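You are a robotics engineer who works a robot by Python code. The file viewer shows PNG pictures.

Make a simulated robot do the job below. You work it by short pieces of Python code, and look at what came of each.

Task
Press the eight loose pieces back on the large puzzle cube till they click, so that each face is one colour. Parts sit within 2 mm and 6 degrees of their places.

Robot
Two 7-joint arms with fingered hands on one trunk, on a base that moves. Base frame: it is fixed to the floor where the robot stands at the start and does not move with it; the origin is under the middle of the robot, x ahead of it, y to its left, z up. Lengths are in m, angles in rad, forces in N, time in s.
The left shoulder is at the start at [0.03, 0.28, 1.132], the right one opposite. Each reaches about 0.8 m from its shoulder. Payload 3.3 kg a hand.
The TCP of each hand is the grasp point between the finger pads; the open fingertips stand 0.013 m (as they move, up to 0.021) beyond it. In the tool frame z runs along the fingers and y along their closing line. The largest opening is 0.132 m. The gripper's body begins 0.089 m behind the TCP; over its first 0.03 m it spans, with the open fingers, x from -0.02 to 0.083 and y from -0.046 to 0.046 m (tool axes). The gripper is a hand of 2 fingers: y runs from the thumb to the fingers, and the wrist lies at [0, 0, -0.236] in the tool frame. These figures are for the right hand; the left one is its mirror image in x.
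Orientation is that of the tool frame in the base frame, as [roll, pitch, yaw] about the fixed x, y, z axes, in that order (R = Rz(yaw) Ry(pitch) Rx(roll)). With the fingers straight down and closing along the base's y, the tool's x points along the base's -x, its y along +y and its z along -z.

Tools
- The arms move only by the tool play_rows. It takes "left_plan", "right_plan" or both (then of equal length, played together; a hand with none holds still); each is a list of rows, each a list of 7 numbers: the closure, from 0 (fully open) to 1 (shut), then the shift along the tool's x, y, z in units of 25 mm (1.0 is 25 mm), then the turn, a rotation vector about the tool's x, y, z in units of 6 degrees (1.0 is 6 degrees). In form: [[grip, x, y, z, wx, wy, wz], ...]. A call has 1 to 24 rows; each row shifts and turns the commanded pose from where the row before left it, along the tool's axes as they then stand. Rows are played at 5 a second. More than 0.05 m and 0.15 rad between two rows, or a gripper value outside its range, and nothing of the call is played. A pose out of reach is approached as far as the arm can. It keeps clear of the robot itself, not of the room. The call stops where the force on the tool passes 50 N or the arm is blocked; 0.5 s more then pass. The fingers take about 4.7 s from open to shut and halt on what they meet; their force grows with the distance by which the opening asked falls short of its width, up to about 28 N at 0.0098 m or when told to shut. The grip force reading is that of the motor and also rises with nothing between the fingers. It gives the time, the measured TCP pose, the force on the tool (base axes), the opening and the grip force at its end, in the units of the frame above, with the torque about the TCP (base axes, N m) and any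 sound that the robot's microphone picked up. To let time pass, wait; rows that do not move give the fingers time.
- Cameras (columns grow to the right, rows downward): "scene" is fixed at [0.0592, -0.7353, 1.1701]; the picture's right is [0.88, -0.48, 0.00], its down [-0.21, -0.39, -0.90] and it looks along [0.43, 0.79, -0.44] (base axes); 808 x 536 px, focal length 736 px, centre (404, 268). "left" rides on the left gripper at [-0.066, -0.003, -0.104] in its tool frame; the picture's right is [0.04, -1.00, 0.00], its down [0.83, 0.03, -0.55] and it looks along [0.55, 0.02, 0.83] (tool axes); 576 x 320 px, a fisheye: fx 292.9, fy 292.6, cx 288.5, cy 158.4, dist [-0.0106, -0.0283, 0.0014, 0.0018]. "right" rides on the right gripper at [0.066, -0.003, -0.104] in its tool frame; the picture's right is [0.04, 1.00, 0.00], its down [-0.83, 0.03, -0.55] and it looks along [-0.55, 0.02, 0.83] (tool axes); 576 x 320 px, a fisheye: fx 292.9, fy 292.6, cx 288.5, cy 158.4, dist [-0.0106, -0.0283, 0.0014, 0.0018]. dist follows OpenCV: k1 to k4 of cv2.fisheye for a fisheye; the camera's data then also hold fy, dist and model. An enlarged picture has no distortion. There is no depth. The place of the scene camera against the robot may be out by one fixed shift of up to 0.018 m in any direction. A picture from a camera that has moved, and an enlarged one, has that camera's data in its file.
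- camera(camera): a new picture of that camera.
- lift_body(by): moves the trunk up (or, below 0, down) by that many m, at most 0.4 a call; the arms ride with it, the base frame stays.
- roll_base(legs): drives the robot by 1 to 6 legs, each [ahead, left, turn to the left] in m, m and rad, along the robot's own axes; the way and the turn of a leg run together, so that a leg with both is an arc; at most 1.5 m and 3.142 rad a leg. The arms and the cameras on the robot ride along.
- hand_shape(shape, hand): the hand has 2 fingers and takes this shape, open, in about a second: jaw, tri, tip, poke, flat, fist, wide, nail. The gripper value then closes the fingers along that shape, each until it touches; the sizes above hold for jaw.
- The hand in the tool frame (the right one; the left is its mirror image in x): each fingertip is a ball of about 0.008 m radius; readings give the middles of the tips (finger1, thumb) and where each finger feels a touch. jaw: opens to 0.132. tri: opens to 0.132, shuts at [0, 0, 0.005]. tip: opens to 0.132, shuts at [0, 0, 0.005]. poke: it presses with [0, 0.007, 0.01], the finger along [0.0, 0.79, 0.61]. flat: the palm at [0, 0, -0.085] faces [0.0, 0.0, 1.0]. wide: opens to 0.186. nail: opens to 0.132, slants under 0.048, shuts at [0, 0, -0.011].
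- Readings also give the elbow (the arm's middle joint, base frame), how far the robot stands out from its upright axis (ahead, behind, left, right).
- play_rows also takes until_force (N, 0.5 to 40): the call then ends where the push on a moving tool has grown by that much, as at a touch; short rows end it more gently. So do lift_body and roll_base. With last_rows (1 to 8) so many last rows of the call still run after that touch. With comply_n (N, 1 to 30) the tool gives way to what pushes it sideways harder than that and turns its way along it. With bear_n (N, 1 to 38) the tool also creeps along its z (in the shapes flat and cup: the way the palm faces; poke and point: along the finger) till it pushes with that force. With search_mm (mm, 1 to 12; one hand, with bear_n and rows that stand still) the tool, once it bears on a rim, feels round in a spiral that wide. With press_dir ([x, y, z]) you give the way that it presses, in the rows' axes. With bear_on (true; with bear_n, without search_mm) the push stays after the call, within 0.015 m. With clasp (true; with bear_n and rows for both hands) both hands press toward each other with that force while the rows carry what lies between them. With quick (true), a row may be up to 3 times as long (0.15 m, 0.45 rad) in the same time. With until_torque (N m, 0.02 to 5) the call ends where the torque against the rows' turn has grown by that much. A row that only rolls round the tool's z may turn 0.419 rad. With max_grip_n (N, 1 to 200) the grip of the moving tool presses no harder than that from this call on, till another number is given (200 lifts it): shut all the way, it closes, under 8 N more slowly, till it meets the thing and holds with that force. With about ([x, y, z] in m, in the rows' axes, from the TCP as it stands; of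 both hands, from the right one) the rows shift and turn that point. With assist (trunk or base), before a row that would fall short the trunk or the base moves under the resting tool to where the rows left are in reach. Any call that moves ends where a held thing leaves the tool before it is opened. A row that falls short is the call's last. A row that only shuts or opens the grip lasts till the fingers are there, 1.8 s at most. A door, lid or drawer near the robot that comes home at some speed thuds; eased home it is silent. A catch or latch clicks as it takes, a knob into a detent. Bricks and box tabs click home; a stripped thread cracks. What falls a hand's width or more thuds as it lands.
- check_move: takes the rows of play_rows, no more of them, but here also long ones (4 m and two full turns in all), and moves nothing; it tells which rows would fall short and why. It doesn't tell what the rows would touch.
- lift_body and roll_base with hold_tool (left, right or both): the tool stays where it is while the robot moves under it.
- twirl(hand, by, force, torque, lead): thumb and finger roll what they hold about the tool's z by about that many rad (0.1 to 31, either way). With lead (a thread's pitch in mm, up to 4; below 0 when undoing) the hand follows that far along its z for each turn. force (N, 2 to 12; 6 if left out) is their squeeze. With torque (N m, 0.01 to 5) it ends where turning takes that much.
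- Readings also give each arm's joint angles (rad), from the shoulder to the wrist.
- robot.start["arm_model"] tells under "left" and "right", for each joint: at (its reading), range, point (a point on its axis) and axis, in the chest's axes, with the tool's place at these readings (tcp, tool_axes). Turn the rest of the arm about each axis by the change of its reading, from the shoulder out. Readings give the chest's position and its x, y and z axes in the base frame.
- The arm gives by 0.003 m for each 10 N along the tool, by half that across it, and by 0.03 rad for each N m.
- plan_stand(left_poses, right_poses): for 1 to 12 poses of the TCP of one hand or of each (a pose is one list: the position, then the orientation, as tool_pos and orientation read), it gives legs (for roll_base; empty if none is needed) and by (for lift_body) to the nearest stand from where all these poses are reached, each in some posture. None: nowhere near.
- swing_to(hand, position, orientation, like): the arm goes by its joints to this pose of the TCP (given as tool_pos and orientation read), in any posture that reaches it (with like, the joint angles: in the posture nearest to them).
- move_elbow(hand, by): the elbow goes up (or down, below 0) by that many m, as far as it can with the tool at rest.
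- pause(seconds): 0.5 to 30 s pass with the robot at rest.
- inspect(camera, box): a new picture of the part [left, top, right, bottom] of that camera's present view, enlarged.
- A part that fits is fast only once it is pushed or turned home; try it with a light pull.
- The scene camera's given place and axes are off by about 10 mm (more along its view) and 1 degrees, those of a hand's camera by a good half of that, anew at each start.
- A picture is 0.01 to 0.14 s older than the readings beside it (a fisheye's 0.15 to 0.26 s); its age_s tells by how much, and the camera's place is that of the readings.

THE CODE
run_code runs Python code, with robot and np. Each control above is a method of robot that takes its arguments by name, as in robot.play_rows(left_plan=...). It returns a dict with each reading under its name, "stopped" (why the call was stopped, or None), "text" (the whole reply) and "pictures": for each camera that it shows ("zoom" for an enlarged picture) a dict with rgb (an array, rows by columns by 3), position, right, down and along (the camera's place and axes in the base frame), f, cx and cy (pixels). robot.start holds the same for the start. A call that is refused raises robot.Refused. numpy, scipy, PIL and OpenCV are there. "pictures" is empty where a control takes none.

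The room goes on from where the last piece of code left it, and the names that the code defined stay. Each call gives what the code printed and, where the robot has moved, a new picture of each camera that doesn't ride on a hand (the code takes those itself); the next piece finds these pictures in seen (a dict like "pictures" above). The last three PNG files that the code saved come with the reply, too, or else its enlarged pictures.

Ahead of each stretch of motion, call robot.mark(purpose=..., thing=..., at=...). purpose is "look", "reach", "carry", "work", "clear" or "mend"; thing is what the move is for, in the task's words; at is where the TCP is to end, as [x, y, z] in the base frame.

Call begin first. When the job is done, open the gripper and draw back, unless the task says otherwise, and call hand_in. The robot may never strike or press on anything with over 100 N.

Request:
begin()

```text
The code runs in /workdir/runs/start0.
t: 0.0
left_tool_pos: [0.4536, 0.2793, 0.9722]
left_orientation: [-3.142, -0.003, -3.142]
left_contact_force: [-0.3, 0.2, -0.2]
left_torque: [-0.03, 0.0, 0.02]
left_grip_width: 0.1318
left_grip_force: 0.1
left_shape: jaw
left_fingertips: [[0.0002, 0.074, 0.0048], [-0.0007, -0.0747, 0.0042]]
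left_joint angles: [2.213, 0.431, -2.068, 1.381, -1.461, 0.564, -2.295]
left_elbow: [0.265, 0.3812, 1.2754]
right_tool_pos: [0.2999, -0.3659, 1.0612]
right_orientation: [3.141, 0.0, 3.142]
right_contact_force: [-0.2, -0.1, -0.2]
right_torque: [0.01, 0.05, 0.02]
right_grip_width: 0.1318
right_grip_force: 0.1
right_shape: jaw
right_fingertips: [[-0.0002, 0.0744, 0.0056], [0.0, -0.0741, 0.0046]]
right_joint angles: [-0.08, 2.499, 0.482, 2.061, -1.194, 0.89, 0.976]
right_elbow: [0.0869, -0.4424, 1.3688]
trunk travel left (down, up): [-0.413, 0.347]
robot x, y, heading: [-0.0011, -0.0013, 0.005]
stands out: [0.546, 0.28, 0.454, 0.518]
chest position: [0.0133, -0.0004, 1.1322]
chest axes: [[0.9988, 0.0, -0.0499], [0.0, 1.0, 0.0005], [0.0499, -0.0005, 0.9988]]
at 0 s; pictures: scene
```

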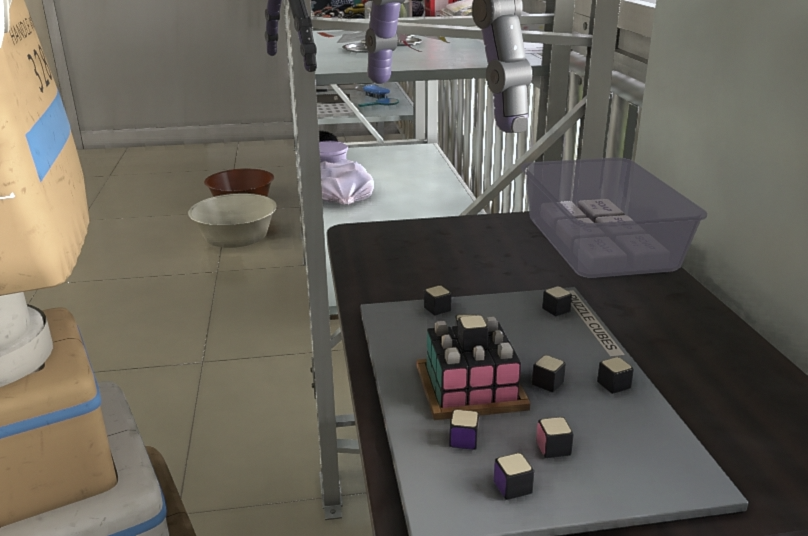

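```python
from PIL import Image
print(robot.start.keys())
for k,v in robot.start['pictures']['scene'].items():
    if k!='rgb': print(k,v)
print(robot.start['arm_model'])
r=robot.inspect(camera='scene',box=[400,270,660,510])
print(r['text'])
z=r['pictures']['zoom']; Image.fromarray(z['rgb']).save('z1.png'); print({k:v for k,v in z.items() if k!='rgb'}, z['rgb'].shape)
for c in ['left','right']:
    r=robot.camera(camera=c); p=r['pictures'][c]; Image.fromarray(p['rgb']).save(c+'.png'); print({k:v for k,v in p.items() if k!='rgb'})
```

```text
dict_keys(['stopped', 'text', 't', 'left_tool_pos', 'left_orientation', 'left_contact_force', 'left_torque', 'left_grip_width', 'left_grip_force', 'left_shape', 'left_fingertips', 'left_joint angles', 'left_elbow', 'right_tool_pos', 'right_orientation', 'right_contact_force', 'right_torque', 'right_grip_width', 'right_grip_force', 'right_shape', 'right_fingertips', 'right_joint angles', 'right_elbow', 'trunk travel left (down, up)', 'robot x, y, heading', 'stands out', 'chest position', 'chest axes', 'pictures', 'arm_model'])
position [ 0.0592 -0.7353  1.1701]
right [ 0.876  -0.4823  0.    ]
down [-0.2134 -0.3876 -0.8968]
along [ 0.4326  0.7856 -0.4424]
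f 736.3
cx 404.0
cy 268.0
age_s 0.098
{'left': {'at': [2.21238, 0.43022, -2.06856, 1.38108, -1.46154, 0.56409, -2.29563], 'range': [[-1.15192, 2.96706], [-0.40143, 2.56563], [-2.56563, 2.56563], [0.03491, 2.51327], [-1.46608, 1.46608], [-2.00713, 2.00713], [-3.00197, 3.00197]], 'point': [[0.0161, 0.2147, 0.0007], [0.0161, 0.2807, 0.0007], [0.0795, 0.3172, 0.0484], [0.244, 0.3797, 0.1552], [0.401, 0.2558, 0.1603], [0.4324, 0.2808, 0.1021], [0.4353, 0.2808, 0.0472]], 'axis': [[0.0, -1.0, 0.0005], [-0.6012, 0.0004, 0.7991], [-0.7263, -0.4173, -0.5462], [0.3691, 0.4336, -0.822], [-0.6039, -0.5604, -0.5668], [-0.662, 0.7487, -0.035], [-0.0523, 0.0004, 0.9986]], 'slides': [False, False, False, False, False, False, False], 'tcp': [0.4448, 0.2808, -0.1339], 'tool_axes': [[-0.9986, 0.0001, -0.0523], [0.0002, 1.0, -0.0004], [0.0523, -0.0004, -0.9986]]}, 'right': {'at': [-0.07994, 2.49984, 0.48154, 2.06071, -1.19415, 0.88942, 0.97529], 'range': [[-1.15192, 2.96706], [-0.40143, 2.56563], [-2.56563, 2.56563], [0.03491, 2.51327], [-1.46608, 1.46608], [-2.00713, 2.00713], [-3.00197, 3.00197]], 'point': [[0.0161, -0.2136, 0.0009], [0.016, -0.2797, 0.0009], [0.0214, -0.332, 0.0707], [0.0595, -0.4434, 0.2395], [0.2255, -0.3328, 0.2242], [0.2732, -0.3637, 0.1821], [0.2761, -0.3638, 0.1272]], 'axis': [[0.0, -1.0, 0.0005], [-0.9971, 0.0001, 0.0764], [0.0612, -0.5982, 0.799], [-0.4212, 0.7103, 0.564], [0.4799, -0.3532, 0.8031], [0.5608, 0.8275, 0.0289], [0.0523, -0.0006, -0.9986]], 'slides': [False, False, False, False, False, False, False], 'tcp': [0.2856, -0.3639, -0.0539], 'tool_axes': [[-0.9986, 0.0007, -0.0523], [0.0008, 1.0, -0.0006], [0.0523, -0.0006, -0.9986]]}}
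2.23 times; it has an f, cx and cy of its own
{'position': array([ 0.0592, -0.7353,  1.1701]), 'right': array([ 0.876 , -0.4823,  0.    ]), 'down': array([-0.2134, -0.3876, -0.8968]), 'along': array([ 0.4326,  0.7856, -0.4424]), 'f': 1644.5, 'cx': 122.6, 'cy': -4.5, 'age_s': 0.098} (536, 808, 3)
{'position': array([0.5214, 0.2769, 1.0765]), 'right': array([-3.960e-02, -9.993e-01, -3.000e-04]), 'down': array([-0.8317,  0.0329,  0.5542]), 'along': array([-0.5538,  0.0222, -0.8324]), 'f': 292.9, 'cx': 288.5, 'cy': 158.4, 'fy': 292.6, 'dist': array([-0.0106, -0.0283,  0.0014,  0.0018]), 'model': 'fisheye', 'age_s': 0.198}
{'position': array([ 0.233 , -0.3682,  1.1645]), 'right': array([-4.100e-02,  9.992e-01, -5.000e-04]), 'down': array([0.8328, 0.0344, 0.5525]), 'along': array([ 0.552 ,  0.0222, -0.8335]), 'f': 292.9, 'cx': 288.5, 'cy': 158.4, 'fy': 292.6, 'dist': array([-0.0106, -0.0283,  0.0014,  0.0018]), 'model': 'fisheye', 'age_s': 0.176}
at 0 s; pictures: z1.png, left.png, right.png
```

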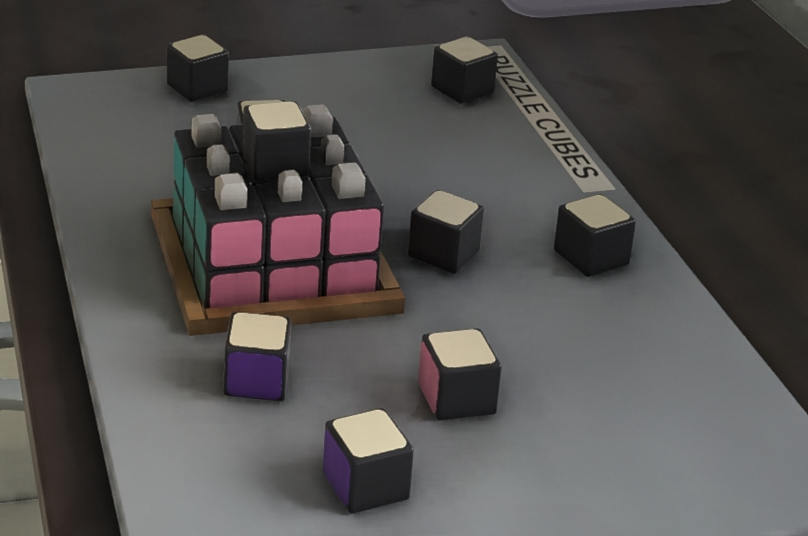

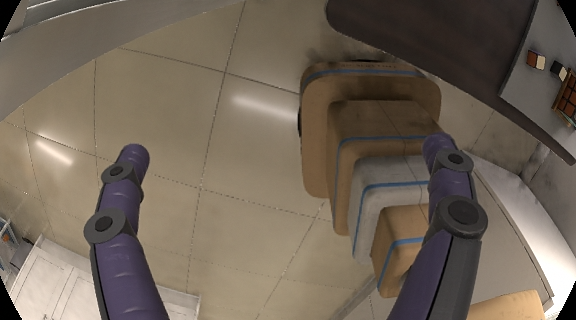

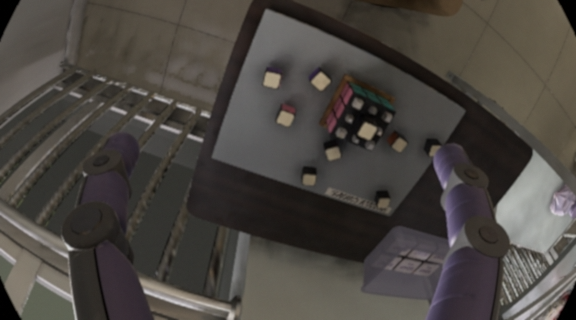

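```python
def meta(p): return {k:v for k,v in p.items() if k!='rgb'}
Z={}
def zoom(cam,box,name):
    r=robot.inspect(camera=cam,box=box); z=r['pictures']['zoom']; Image.fromarray(z['rgb']).save(name+'.png'); Z[name]=z; print(name,meta(z),z['rgb'].shape); return z
zoom('right',[250,50,450,220],'r0')
zoom('left',[500,30,576,130],'l0')
zoom('scene',[405,300,545,420],'s_cube')
```

```text
r0 {'position': array([ 0.233 , -0.3682,  1.1645]), 'right': array([-4.100e-02,  9.992e-01, -5.000e-04]), 'down': array([0.8328, 0.0344, 0.5525]), 'along': array([ 0.552 ,  0.0222, -0.8335]), 'f': 721.2, 'cx': 100.1, 'cy': 360.6, 'age_s': 0.176} (576, 576, 3)
l0 {'position': array([0.5214, 0.2769, 1.0765]), 'right': array([-3.960e-02, -9.993e-01, -3.000e-04]), 'down': array([-0.8317,  0.0329,  0.5542]), 'along': array([-0.5538,  0.0222, -0.8324]), 'f': 284.7, 'cx': -34.8, 'cy': 610.4, 'age_s': 0.198} (576, 576, 3)
s_cube {'position': array([ 0.0592, -0.7353,  1.1701]), 'right': array([ 0.876 , -0.4823,  0.    ]), 'down': array([-0.2134, -0.3876, -0.8968]), 'along': array([ 0.4326,  0.7856, -0.4424]), 'f': 3288.9, 'cx': 86.9, 'cy': -142.9, 'age_s': 0.098} (536, 808, 3)
at 0 s; pictures: r0.png, l0.png, s_cube.png
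```

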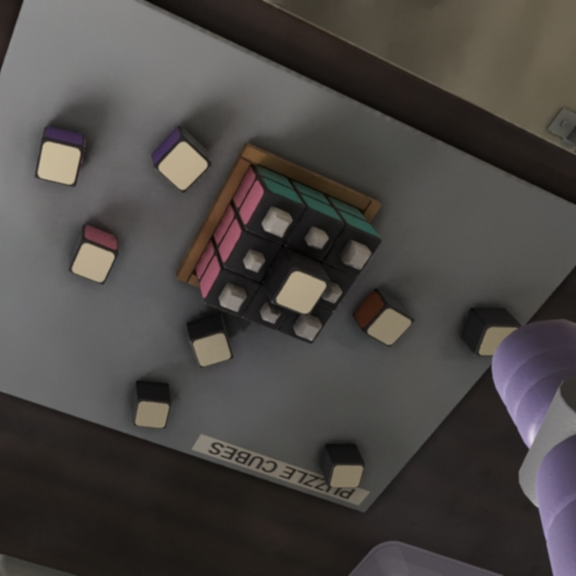

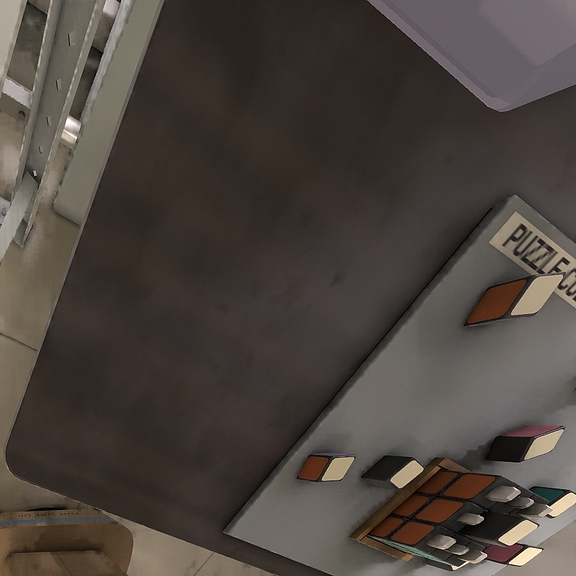

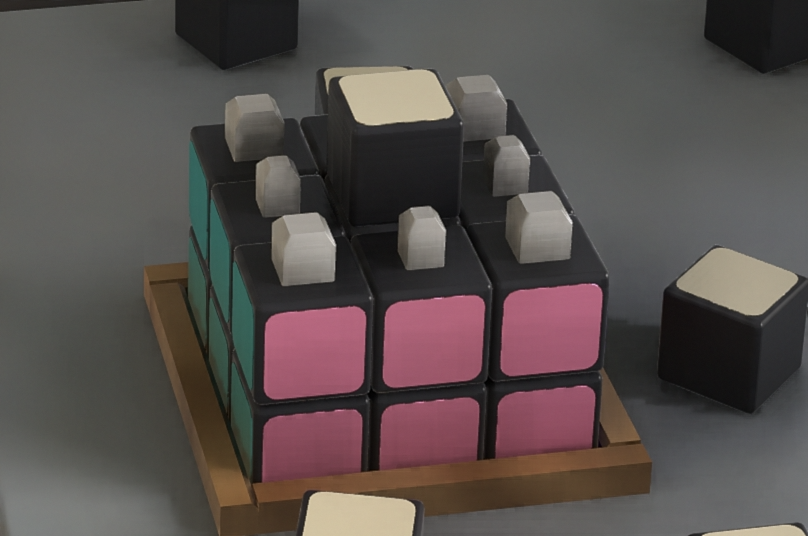

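```python
zoom('left',[515,45,576,125],'l1')
zoom('scene',[435,395,595,505],'s_near')
zoom('scene',[520,335,650,405],'s_mid')
```

```text
l1 {'position': array([0.5214, 0.2769, 1.0765]), 'right': array([-3.960e-02, -9.993e-01, -3.000e-04]), 'down': array([-0.8317,  0.0329,  0.5542]), 'along': array([-0.5538,  0.0222, -0.8324]), 'f': 666.8, 'cx': -673.6, 'cy': 584.1, 'age_s': 0.198} (576, 576, 3)
s_near {'position': array([ 0.0592, -0.7353,  1.1701]), 'right': array([ 0.876 , -0.4823,  0.    ]), 'down': array([-0.2134, -0.3876, -0.8968]), 'along': array([ 0.4326,  0.7856, -0.4424]), 'f': 3587.9, 'cx': -136.9, 'cy': -618.8, 'age_s': 0.098} (536, 808, 3)
s_mid {'position': array([ 0.0592, -0.7353,  1.1701]), 'right': array([ 0.876 , -0.4823,  0.    ]), 'down': array([-0.2134, -0.3876, -0.8968]), 'along': array([ 0.4326,  0.7856, -0.4424]), 'f': 4576.5, 'cx': -721.0, 'cy': -366.0, 'age_s': 0.098} (536, 808, 3)
at 0 s; pictures: l1.png, s_near.png, s_mid.png
```

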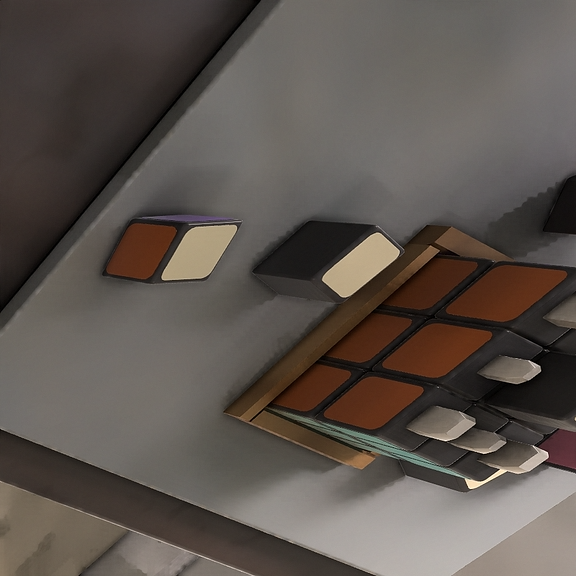

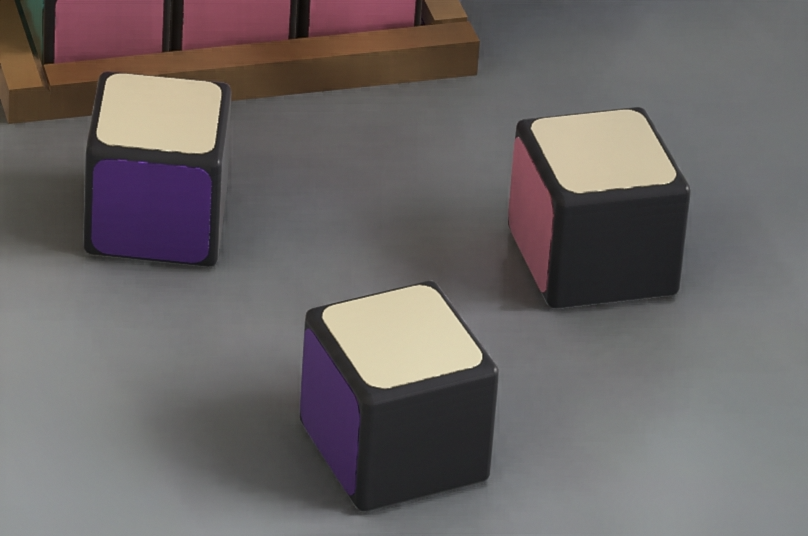

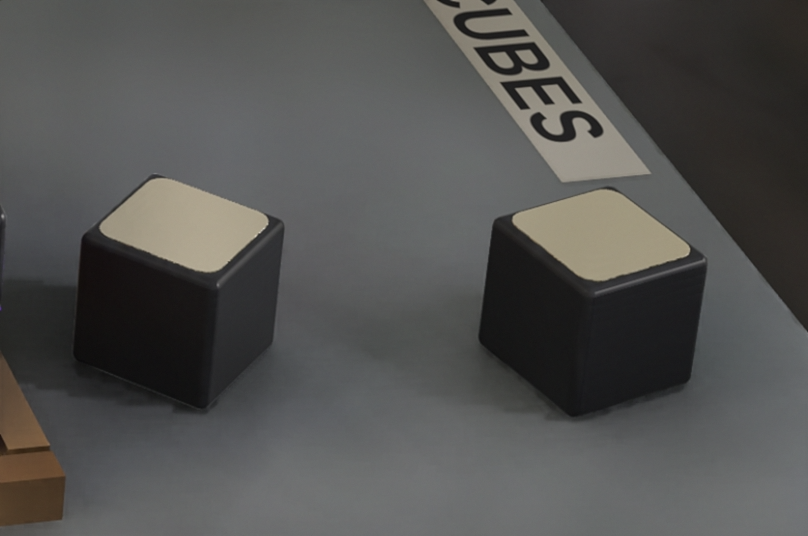

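```python
zoom('scene',[415,270,585,350],'s_far')
zoom('right',[255,60,345,135],'r1')
zoom('right',[320,80,450,215],'r2')
```

```text
s_far {'position': array([ 0.0592, -0.7353,  1.1701]), 'right': array([ 0.876 , -0.4823,  0.    ]), 'down': array([-0.2134, -0.3876, -0.8968]), 'along': array([ 0.4326,  0.7856, -0.4424]), 'f': 3499.7, 'cx': -52.3, 'cy': 68.4, 'age_s': 0.098} (536, 808, 3)
r1 {'position': array([ 0.233 , -0.3682,  1.1645]), 'right': array([-4.100e-02,  9.992e-01, -5.000e-04]), 'down': array([0.8328, 0.0344, 0.5525]), 'along': array([ 0.552 ,  0.0222, -0.8335]), 'f': 1780.4, 'cx': 213.0, 'cy': 675.4, 'age_s': 0.176} (576, 576, 3)
r2 {'position': array([ 0.233 , -0.3682,  1.1645]), 'right': array([-4.100e-02,  9.992e-01, -5.000e-04]), 'down': array([0.8328, 0.0344, 0.5525]), 'along': array([ 0.552 ,  0.0222, -0.8335]), 'f': 1083.7, 'cx': -117.4, 'cy': 336.4, 'age_s': 0.176} (576, 576, 3)
at 0 s; pictures: s_far.png, r1.png, r2.png
```

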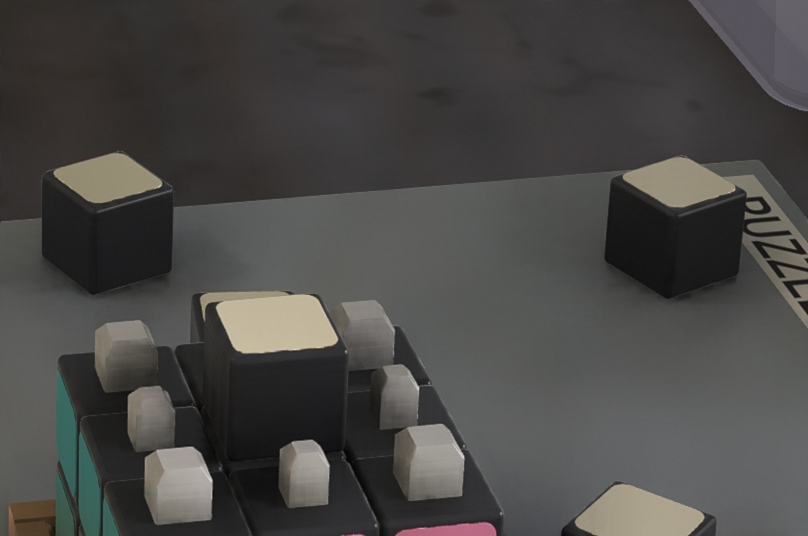

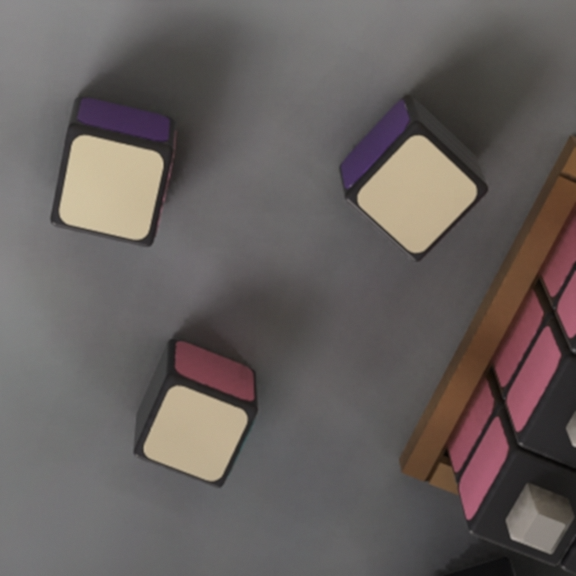

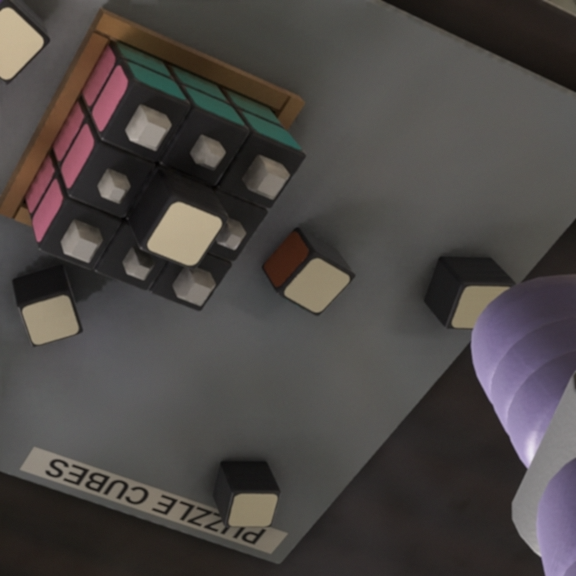

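```python
import cv2
from scipy.spatial.transform import Rotation as Rot
from scipy.optimize import least_squares
def ray(p,u,v):
    if p.get('model')=='fisheye':
        K=np.array([[p['f'],0,p['cx']],[0,p['fy'],p['cy']],[0,0,1.]])
        x,y=cv2.fisheye.undistortPoints(np.array([[[u,v]]],float),K,np.array(p['dist'],float))[0,0]
    else:
        x=(u-p['cx'])/p['f']; y=(v-p['cy'])/p['f']
    d=np.array(p['along'])+x*np.array(p['right'])+y*np.array(p['down'])
    return np.array(p['position']),d/np.linalg.norm(d)
def tri(obs):
    A=np.zeros((3,3));b=np.zeros(3);rs=[]
    for p,u,v in obs:
        o,d=ray(p,u,v);M=np.eye(3)-np.outer(d,d);A+=M;b+=M@o;rs.append((o,M))
    X=np.linalg.solve(A,b);return X,[round(float(np.linalg.norm(M@(X-o))),4) for o,M in rs]
def onz(p,u,v,z):
    o,d=ray(p,u,v);return o+d*(z-o[2])/d[2]
Z['z1']=z
pts={'A':((370,433),(59,164)),'B':((259,331),(183,166)),'C':((462,348),(93,262)),'D':((447,208),(211,350)),'E':((597,211),(152,414)),'F':((466,49),(345,476)),'G':((198,47),(497,341)),'top':((276,115),(299,293))}
for k,(a,b) in pts.items():
    print(k,*tri([(Z['z1'],*a),(Z['r0'],*b)]))
print(tri([(Z['z1'],198,47),(Z['r0'],497,341),(Z['l1'],200,252)]))
print(tri([(Z['r0'],388,325),(Z['l1'],361,265)]))
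```

```text
A [ 0.35734525 -0.38372569  0.77700714] [0.0047, 0.0047]
B [ 0.35564452 -0.3158558   0.77592814] [0.0051, 0.0051]
C [ 0.41457852 -0.36334693  0.77868968] [0.0044, 0.0044]
D [ 0.4705865  -0.2865689   0.77969841] [0.0057, 0.0057]
E [ 0.52270857 -0.32018919  0.78106918] [0.0048, 0.0048]
F [ 0.56912525 -0.17962153  0.7823267 ] [0.0064, 0.0064]
G [ 0.45772103 -0.10539467  0.77593082] [0.007, 0.007]
top [ 0.40249667 -0.2547009   0.82809116] [0.006, 0.006]
(array([ 0.46675719, -0.09287186,  0.76365457]), [0.0078, 0.0079, 0.0014])
(array([ 0.46158773, -0.17060954,  0.76022626]), [0.0034, 0.0034])
at 0 s; pictures: none, as the robot has not moved
```

```python
from scipy import ndimage as ndi
def camR(p):
    R=np.array([p['right'],p['down'],p['along']],float).T
    U,_,Vt=np.linalg.svd(R);return U@Vt
def corr(p,c):
    R=camR(p);q=dict(p);q['position']=np.array(p['position'])+R@c[:3];R2=R@Rot.from_rotvec(c[3:6]).as_matrix()
    q['right'],q['down'],q['along']=R2.T;return q
def proj(p,X):
    X=np.atleast_2d(X);Y=(X-p['position'])@camR(p)
    if p.get('model')=='fisheye':
        r=np.hypot(Y[:,0],Y[:,1]);th=np.arctan2(r,Y[:,2]);k=p['dist'];td=th*(1+k[0]*th**2+k[1]*th**4+k[2]*th**6+k[3]*th**8)
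        return np.c_[p['cx']+p['f']*td*Y[:,0]/r,p['cy']+p['fy']*td*Y[:,1]/r]
    return np.c_[p['cx']+p['f']*Y[:,0]/Y[:,2],p['cy']+p['f']*Y[:,1]/Y[:,2]]
def outline(p,u,v,n=72,maxr=260):
    # radial subpixel edge of bright sticker round (u,v); pixel centres at +0.5
    g=p['rgb'].astype(float); g=ndi.gaussian_filter(g[...,0]*0.6+g[...,1]*0.4,0.6)
    out=[]
    c0=ndi.map_coordinates(g,[[v-.5],[u-.5]],order=1)[0]
    for a in np.linspace(0,2*np.pi,n,endpoint=False):
        t=np.arange(0,maxr,0.25);uu=u+t*np.cos(a);vv=v+t*np.sin(a)
        ok=(uu>1)&(vv>1)&(uu<g.shape[1]-1)&(vv<g.shape[0]-1)
        t=t[ok];s=ndi.map_coordinates(g,[vv[ok]-.5,uu[ok]-.5],order=1)
        idx=np.where(s<0.62*c0)[0]
        if len(idx)==0 or idx[0]<4: continue
        i=idx[0];tt=t[i-1]+0.25*(s[i-1]-0.62*c0)/(s[i-1]-s[i])
        out.append((u+tt*np.cos(a),v+tt*np.sin(a)))
    return np.array(out)
OBS=[]
def addobs(cam,view,p,name,u,v):
    o=outline(p,u,v);OBS.append(dict(cam=cam,view=view,p=meta(p),name=name,uv=o));return o
for nm,k,u,v in [('s_near','A',402,336),('s_near','B',159,113),('s_near','C',603,151),('s_mid','D',184,225),('s_mid','E',601,235),('s_far','G',108,177),('s_far','F',679,182),('s_cube','T',396,97)]:
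    addobs('scene','s0',Z[nm],k,u,v)
for nm,k,u,v in [('r1','A',111,187),('r1','B',417,193),('r1','C',196,432),('r2','D',50,319),('r2','F',253,510),('r2','H',317,285),('r2','T',184,233),('r0','E',152,414)]:
    addobs('right','r0',Z[nm],k,u,v)
for nm,k,u,v in [('l1','G',200,252),('l1','H',361,265)]:
    addobs('left','l0',Z[nm],k,u,v)
for o in OBS:
    z_=0.828 if o['name']=='T' else 0.772
    P=np.array([onz(o['p'],u,v,z_) for u,v in o['uv']])
    (cx,cy),(w,h),a=cv2.minAreaRect((P[:,:2]*1000).astype(np.float32))
    print(o['cam'],o['name'],len(P),np.round([cx,cy,w,h,a%90],1))
```

```text
scene A 72 [ 355.8 -378.7   20.9   21.1   79.8]
scene B 72 [ 353.  -310.8   21.1   20.9   51.5]
scene C 72 [ 415.1 -357.1   21.    21.1   70.4]
scene D 72 [ 471.9 -278.6   21.4   20.8   22.9]
scene E 72 [ 526.6 -312.    21.    21.3   85.9]
scene G 72 [453.5 -99.6  21.3  21.1   1.9]
scene F 72 [ 576.7 -167.7   28.7   21.1    2.2]
scene T 72 [ 396.2 -254.1   24.    20.7   70.2]
right A 72 [ 363.2 -386.    20.9   21.    79. ]
right B 72 [ 361.9 -317.3   20.9   20.9   50.8]
right C 72 [ 422.9 -364.9   21.    21.    69.3]
right D 72 [ 481.8 -285.9   21.5   21.2   22.5]
right F 72 [ 593.3 -169.7   35.    28.8    2.4]
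right H 72 [ 459.9 -175.8   21.5   21.2   62.2]
right T 72 [ 408.6 -255.3   20.8   20.8   69.5]
right E 72 [ 536.3 -320.4   21.7   22.3   85.2]
left G 72 [468.4 -80.9  20.2  20.5   0.8]
left H 72 [ 460.8 -151.4   20.5   20.    62.3]
at 0 s; pictures: none, as the robot has not moved
```

```python
def sdf(P,x,y,yaw,s,r):
    c,s_=np.cos(yaw),np.sin(yaw);dx=P[:,0]-x;dy=P[:,1]-y
    q=np.abs(np.c_[c*dx+s_*dy,-s_*dx+c*dy])-(s/2-r)
    return np.linalg.norm(np.maximum(q,0),axis=1)+np.minimum(q.max(1),0)-r
def back(p,uv,z):
    d=np.c_[(uv[:,0]-p['cx'])/p['f'],(uv[:,1]-p['cy'])/p['f'],np.ones(len(uv))]@camR(p).T
    o=np.array(p['position']);return o+d*((z-o[2])/d[:,2])[:,None]
EST={'A':[.360,-.383,79.4],'B':[.358,-.314,51],'C':[.419,-.361,70],'D':[.477,-.282,22.7],'E':[.531,-.316,85.5],'F':[.583,-.170,2.3],'G':[.46,-.097,1.5],'H':[.458,-.170,62.2],'T':[.403,-.255,70]}
EST={k:np.array([v[0],v[1],np.radians(v[2])]) for k,v in EST.items()}
CAL={c:np.zeros(6) for c in ['scene','right','left']}
GL=np.array([0.772,0.822,0.021,0.003])
def bundle(verbose=True,vs=(0.0003,0.001)):
    global GL,VC
    names=list(EST);cams=list(CAL)
    views=sorted({o['view'] for o in OBS if o['cam']!='scene'})
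    x0=np.concatenate([GL]+[EST[n] for n in names]+[CAL[c] for c in cams]+[np.zeros(6*len(views))])
    def unpack(x):
        g=x[:4];i=4;E={n:x[i+3*j:i+3*j+3] for j,n in enumerate(names)};i+=3*len(names)
        C={c:x[i+6*j:i+6*j+6] for j,c in enumerate(cams)};i+=6*len(cams)
        V={v:x[i+6*j:i+6*j+6] for j,v in enumerate(views)};return g,E,C,V
    def res(x,parts=False):
        g,E,C,V=unpack(x);R=[]
        for o in OBS:
            p=corr(o['p'],C[o['cam']]+V.get(o['view'],0));P=back(p,o['uv'],g[1] if o['name'][0]=='T' else g[0])
            d=sdf(P,*E[o['name']],g[2],g[3])
            if parts: R.append(d)
            else:
                e=d/0.0002;R.append(0.5*np.sign(e)*np.sqrt(np.log1p(e**2)))
        if parts: return R
        for c in cams:
            k=1 if c=='scene' else .55
            R.append(C[c][:3]/(0.007*k));R.append(C[c][3:]/(0.011*k))
        for v in views: R.append(V[v][:3]/vs[0]);R.append(V[v][3:]/vs[1])
        return np.concatenate(R)
    s=least_squares(res,x0,x_scale=0.001,max_nfev=150)
    g,E,C,V=unpack(s.x);GL=g;EST.update(E);CAL.update(C);VC=V
    sd=np.sqrt(np.diag(np.linalg.pinv(s.jac.T@s.jac)));sg,sE,sC,_=unpack(sd)
    if verbose:
        print('GL',np.round(g,4),np.round(sg,4),'cost',s.cost,s.nfev)
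        for n in names: print(n,np.round(E[n][:2],4),round(np.degrees(E[n][2]),1),np.round(sE[n][:2]*1000,2))
        for c in cams: print(c,np.round(C[c],4),np.round(sC[c],4))
        for v in views: print(v,np.round(V[v],4))
        print([(o['view'],o['name'],round(float(np.median(np.abs(d)))*1000,2)) for o,d in zip(OBS,res(s.x,True))])
import time
t0=time.time();bundle();print(time.time()-t0)
```

```text
GL [ 0.7741  0.8244  0.0207 -0.1932] [0.0039 0.0037 0.0002 0.    ] cost 287.2147513247964 94
A [ 0.3561 -0.3835] 79.3 [2.74 3.39]
B [ 0.3544 -0.3156] 51.0 [2.69 3.42]
C [ 0.4149 -0.3624] 69.7 [2.86 3.45]
D [ 0.472  -0.2845] 22.2 [3.05 3.63]
E [ 0.5253 -0.3185] 84.9 [3.33 3.68]
F [ 0.5736 -0.1744] 1.7 [3.6 4.2]
G [ 0.4548 -0.1026] 29.5 [3.06 4.33]
H [ 0.4499 -0.1764] 62.4 [2.97 3.97]
T [ 0.4034 -0.2541] 23.2 [2.79 3.59]
scene [0.0048 0.0051 0.0016 0.0073 0.0009 0.0105] [0.0036 0.0034 0.0051 0.0015 0.0044 0.0024]
right [ 0.0044 -0.002  -0.0002  0.0098 -0.0032 -0.0059] [0.0032 0.0028 0.0032 0.0029 0.0039 0.0043]
left [ 0.0035  0.0006 -0.0026  0.0007  0.0036  0.0016] [0.0037 0.0036 0.0032 0.0055 0.0053 0.0054]
l0 [ 0.      0.     -0.      0.      0.0001  0.    ]
r0 [ 0.     -0.     -0.      0.0003 -0.0001 -0.0002]
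[('s0', 'A', 0.04), ('s0', 'B', 0.06), ('s0', 'C', 0.08), ('s0', 'D', 0.11), ('s0', 'E', 0.06), ('s0', 'G', 1.49), ('s0', 'F', 0.12), ('s0', 'T', 1.48), ('r0', 'A', 0.07), ('r0', 'B', 0.11), ('r0', 'C', 0.04), ('r0', 'D', 0.09), ('r0', 'F', 0.12), ('r0', 'H', 0.05), ('r0', 'T', 1.64), ('r0', 'E', 0.28), ('l0', 'G', 9.72), ('l0', 'H', 10.58)]
7.4899256229400635
at 0 s; pictures: none, as the robot has not moved
```

```python
_sdf=sdf
def sdf(P,x,y,yaw,s,r): return _sdf(P,x,y,yaw,s,np.clip(r,0.001,0.006))
def fit1(P,init=None,s=0.021):
    (cx,cy),(w,h),a=cv2.minAreaRect((P[:,:2]*1000).astype(np.float32))
    best=None
    for a0 in [0,30,60]:
        x0=[*np.median(P[:,:2],0),np.radians(a0),s,0.003]
        r=least_squares(lambda x:np.r_[sdf(P,*x)/0.0003,(x[4]-0.003)/0.001],x0,loss='cauchy',x_scale=[.001,.001,.05,.001,.001])
        if best is None or r.cost<best.cost: best=r
    return best.x
for o in OBS:
    P=back(o['p'],o['uv'],0.824 if o['name']=='T' else 0.774);x=fit1(P);d=sdf(P,*x);k=np.abs(d)<0.0006
    print(o['view'],o['name'],np.round(x,4),k.sum());o['uv']=o['uv'][k]
EST['G'][2]=np.radians(1.5);EST['T'][2]=np.radians(70);GL=np.array([0.774,0.824,0.0207,0.003]);CAL['left'][:]=0
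OBSL=[o for o in OBS if o['cam']=='left'];OBS=[o for o in OBS if o['cam']!='left']
bundle()
```

```text
s0 A [ 0.3543 -0.3805 -0.1796  0.0208  0.0032] 72
s0 B [ 0.3515 -0.313  -0.6683  0.0207  0.0032] 72
s0 C [ 0.4134 -0.359  -0.3445  0.0208  0.0032] 72
s0 D [ 0.4698 -0.2809  0.3983  0.0209  0.0037] 72
s0 E [ 0.5243 -0.3142 -0.0806  0.0209  0.0035] 72
s0 G [ 0.4515 -0.1027  1.5853  0.0208  0.0034] 72
s0 F [ 0.5705 -0.1706  1.5947  0.0209  0.0034] 69
s0 T [ 0.3996 -0.2498  1.2301  0.0209  0.0034] 55
r0 A [ 0.3625 -0.3859 -0.1919  0.0208  0.0032] 72
r0 B [ 0.3613 -0.3175  0.8865  0.0208  0.0032] 72
r0 C [ 0.422  -0.3649  1.2116  0.0209  0.0033] 72
r0 D [ 0.4806 -0.2863  0.3901  0.0212  0.0035] 72
r0 F [ 0.5851 -0.1746  0.0305  0.0215  0.0037] 56
r0 H [ 0.4588 -0.1768  1.0908  0.0212  0.0035] 72
r0 T [ 0.4107 -0.2539  1.2131  0.021   0.0034] 72
r0 E [ 0.5348 -0.3206 -0.0918  0.0218  0.004 ] 72
l0 G [ 0.4687 -0.0785  0.0218  0.0201  0.0031] 72
l0 H [ 0.4612 -0.1486 -0.4777  0.0201  0.0033] 72
GL [0.7866 0.8342 0.0202 0.0033] [0.0083 0.0074 0.0004 0.0001] cost 33.68255697096851 24
A [ 0.3523 -0.3888] 79.1 [4.72 3.82]
B [ 0.3507 -0.3228] 50.9 [4.74 4.47]
C [ 0.4094 -0.3685] 69.6 [5.57 4.06]
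D [ 0.4651 -0.2929] 22.2 [6.53 5.  ]
E [ 0.5168 -0.326 ] 84.9 [7.41 4.67]
F [ 0.564  -0.1862] 1.6 [8.37 6.77]
G [ 0.4505 -0.1176] 0.7 [6.5 7.8]
H [ 0.4438 -0.1878] 62.4 [6.28 6.58]
T [ 0.3989 -0.2611] 69.7 [5.48 5.34]
scene [0.0051 0.0003 0.0064 0.0065 0.0032 0.011 ] [0.0038 0.0044 0.0064 0.0014 0.0047 0.0025]
right [-0.0008 -0.0013 -0.002   0.0103 -0.0052 -0.0042] [0.0038 0.0035 0.0034 0.0022 0.0037 0.0045]
left [ 0. -0. -0. -0. -0.  0.] [0.0039 0.0038 0.0038 0.006  0.006  0.006 ]
r0 [-0.     -0.     -0.      0.0003 -0.0001 -0.0001]
[('s0', 'A', 0.03), ('s0', 'B', 0.05), ('s0', 'C', 0.06), ('s0', 'D', 0.08), ('s0', 'E', 0.04), ('s0', 'G', 0.06), ('s0', 'F', 0.08), ('s0', 'T', 0.05), ('r0', 'A', 0.06), ('r0', 'B', 0.1), ('r0', 'C', 0.05), ('r0', 'D', 0.05), ('r0', 'F', 0.07), ('r0', 'H', 0.02), ('r0', 'T', 0.04), ('r0', 'E', 0.23)]
at 0 s; pictures: none, as the robot has not moved
```

```python
OBS+=OBSL
bundle()
zoom('left',[540,0,576,70],'l2')
def overlay(p,cam,name,names=None,scale=1,view=None):
    q=corr(p,CAL[cam]+(VC.get(view,0) if view else 0));im=cv2.resize(p['rgb'],None,fx=scale,fy=scale,interpolation=cv2.INTER_CUBIC).copy();h=GL[2]/0.84/2
    for n in names or EST:
        x,y,a=EST[n];zt=GL[1] if n[0]=='T' else GL[0]
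        for k in range(4):
            b=a+k*np.pi/2;nv=np.array([np.cos(b),np.sin(b),0]);c=np.array([x,y,zt-h])+h*nv
            if (q['position']-c)@nv>0 and (c-q['position'])@q['along']>0:
                u,v=proj(q,c)[0]*scale
                if abs(u)<5000 and abs(v)<5000:
                    cv2.circle(im,(int(u),int(v)),2,(255,255,0),-1);cv2.putText(im,f'{n}{np.degrees(b)%360:.0f}',(int(u)-20,int(v)-5),0,0.4,(255,255,255),1)
    Image.fromarray(im).save(name+'.png')
overlay(Z['l0'],'left','ov',scale=2)
overlay(Z['l2'],'left','ov2',scale=2)
```

```text
GL [0.7632 0.8132 0.0212 0.0034] [0.0036 0.0035 0.0001 0.0001] cost 42.43007421200651 46
A [ 0.3618 -0.3843] 78.9 [2.78 3.04]
B [ 0.3605 -0.3149] 50.6 [2.73 2.84]
C [ 0.422  -0.3632] 69.4 [2.83 3.  ]
D [ 0.4809 -0.2839] 21.9 [2.9  2.85]
E [ 0.5351 -0.319 ] 84.7 [3.06 2.99]
F [ 0.5856 -0.172 ] 1.4 [3.17 2.85]
G [ 0.4666 -0.0993] 1.0 [2.84 2.69]
H [ 0.459  -0.1732] 62.4 [2.83 2.71]
T [ 0.4115 -0.2503] 69.5 [2.74 2.72]
scene [ 0.0052  0.0107 -0.0038  0.0077  0.0069  0.0133] [0.0035 0.0033 0.0047 0.0012 0.0033 0.0019]
right [ 0.0043 -0.0004  0.0034  0.0104 -0.0057 -0.0001] [0.003  0.0028 0.0028 0.0022 0.0032 0.0032]
left [ 0.0015  0.0042 -0.0037  0.0024  0.0022 -0.0031] [0.0036 0.0031 0.003  0.0044 0.0037 0.0039]
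l0 [ 0.      0.     -0.      0.0001  0.0001 -0.0001]
r0 [ 0.     -0.      0.      0.0003 -0.0002 -0.    ]
[('s0', 'A', 0.04), ('s0', 'B', 0.05), ('s0', 'C', 0.06), ('s0', 'D', 0.08), ('s0', 'E', 0.04), ('s0', 'G', 0.07), ('s0', 'F', 0.09), ('s0', 'T', 0.06), ('r0', 'A', 0.06), ('r0', 'B', 0.1), ('r0', 'C', 0.06), ('r0', 'D', 0.05), ('r0', 'F', 0.09), ('r0', 'H', 0.03), ('r0', 'T', 0.03), ('r0', 'E', 0.22), ('l0', 'G', 0.04), ('l0', 'H', 0.04)]
l2 {'position': array([0.5214, 0.2769, 1.0765]), 'right': array([-3.960e-02, -9.993e-01, -3.000e-04]), 'down': array([-0.8317,  0.0329,  0.5542]), 'along': array([-0.5538,  0.0222, -0.8324]), 'f': 340.4, 'cx': -154.2, 'cy': 729.9, 'age_s': 0.198} (576, 576, 3)
at 0 s; pictures: l2.png, ov.png, ov2.png
```

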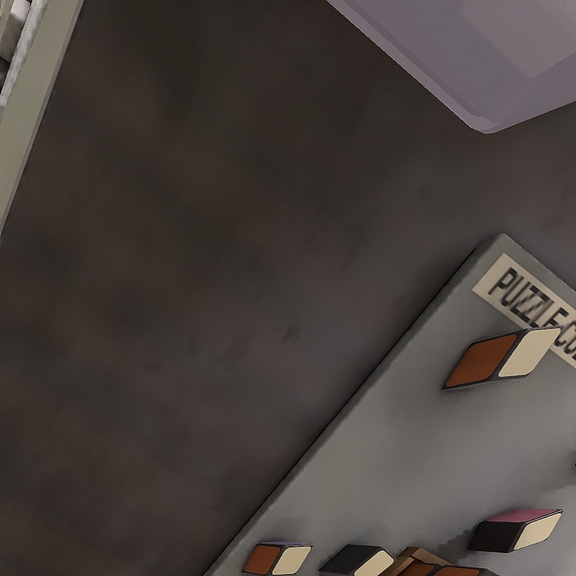

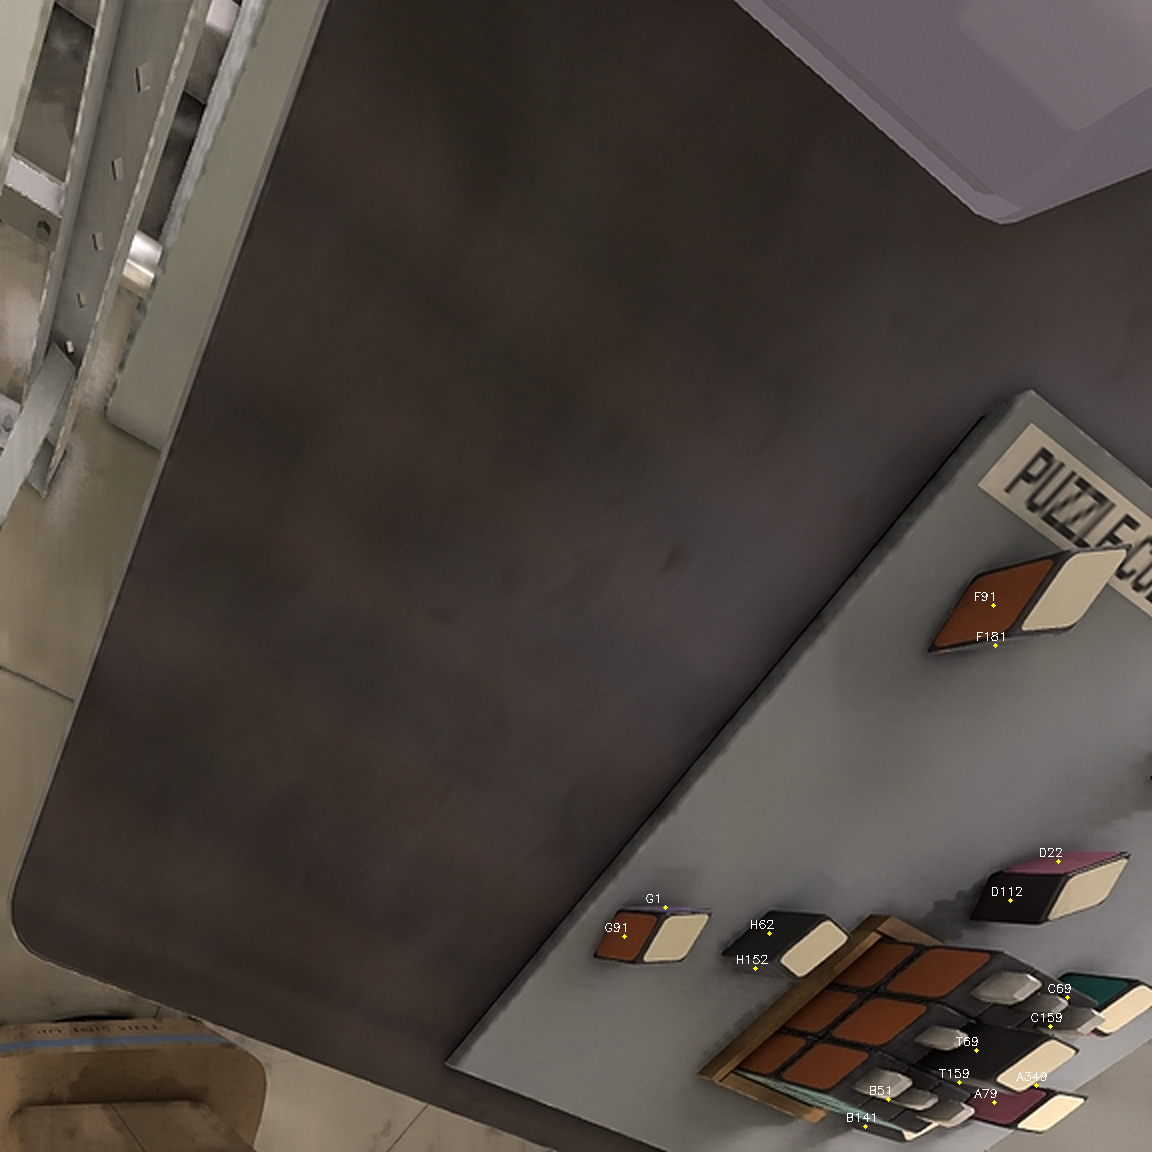

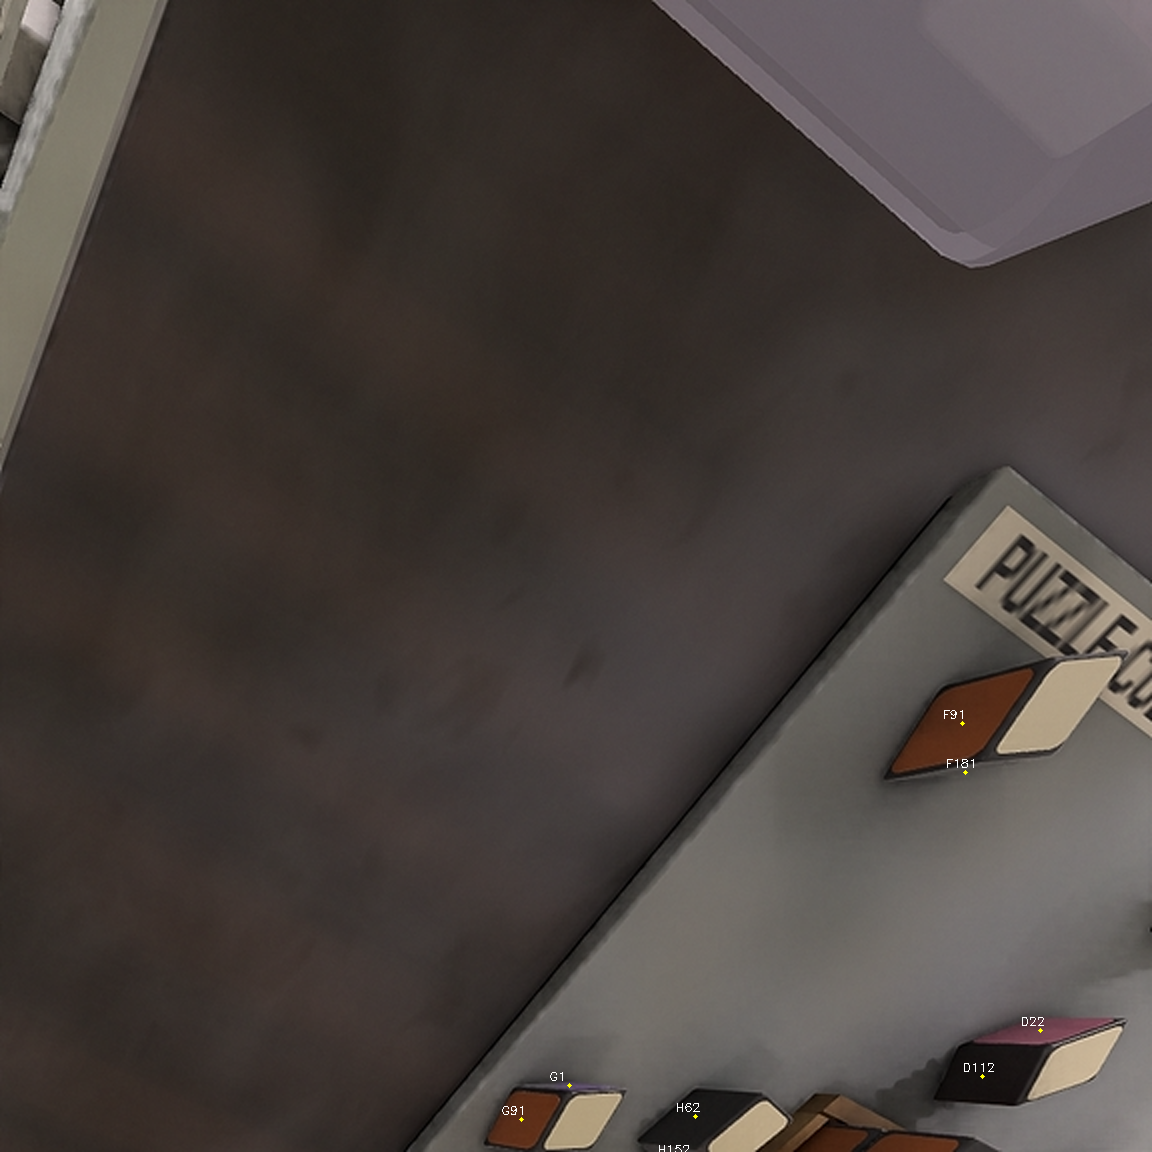

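```python
def Rpsi(psi): return Rot.from_euler('z',psi,degrees=True)*Rot.from_matrix(np.diag([-1.,1,-1]))
def psi_of(R): 
    y=R.as_matrix()[:,1];return np.degrees(np.arctan2(y[1],y[0]))-90
LAST=robot.start
def pose(r=None):
    r=r or LAST;return np.array(r['right_tool_pos'],float),Rot.from_euler('xyz',r['right_orientation'])
def torows(poses,start):
    p,R=start;rows=[]
    for g,p2,R2 in poses:
        d=R.inv().apply(np.array(p2)-p)/0.025;w=np.degrees((R.inv()*R2).as_rotvec())/6
        rows.append([float(g),*map(float,d),*map(float,w)]);p,R=np.array(p2),R2
    return rows
def chk(seq):
    r=robot.check_move(right_plan=torows([(0.7,p,Rpsi(a)) for p,a in seq],pose()));print(r['text'])
chk([([.481,-.284,.86],22),([.481,-.284,.764],22),([.481,-.284,.85],22),([.44,-.28,.85],-45),([.403,-.274,.85],-90),([.403,-.274,.85],-110.5),([.403,-.274,.815],-110.5),([.403,-.274,.815],-120),([.403,-.274,.815],-135),([.403,-.274,.815],-160)])
chk([([.481,-.284,.9],100),([.481,-.284,.86],202),([.481,-.284,.764],202),([.481,-.284,.85],202),([.403,-.274,.85],202),([.403,-.274,.815],225),([.403,-.274,.815],250),([.403,-.274,.815],270)])
zoom('scene',[330,0,560,150],'fing')
```

```text
right hand would fall short: row 1, 2, 3, 4, 5, 6, 7, 8, 9, 10 (row 1: joint 1, 2, 5 at its end (1 is at the shoulder); short by 0.06 m and 0.087 rad; another posture of the arm reaches the last pose; with assist the robot looks for a place from which the rows are in reach)
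right fingertips at the last pose, as now bent (base frame): [[0.427, -0.342, 0.811], [0.377, -0.203, 0.811]]
right hand would fall short: row 1, 2, 3, 4, 5, 6, 7, 8 (row 1: joint 2, 5 at its end (1 is at the shoulder); short by 0.064 m and 0.436 rad; another posture of the arm reaches the last pose; with assist the robot looks for a place from which the rows are in reach)
right fingertips at the last pose, as now bent (base frame): [[0.476, -0.273, 0.811], [0.328, -0.273, 0.811]]
fing {'position': array([ 0.0592, -0.7353,  1.1701]), 'right': array([ 0.876 , -0.4823,  0.    ]), 'down': array([-0.2134, -0.3876, -0.8968]), 'along': array([ 0.4326,  0.7856, -0.4424]), 'f': 2586.7, 'cx': 260.0, 'cy': 941.5, 'age_s': 0.098} (536, 808, 3)
at 0 s; pictures: scene, fing.png
```

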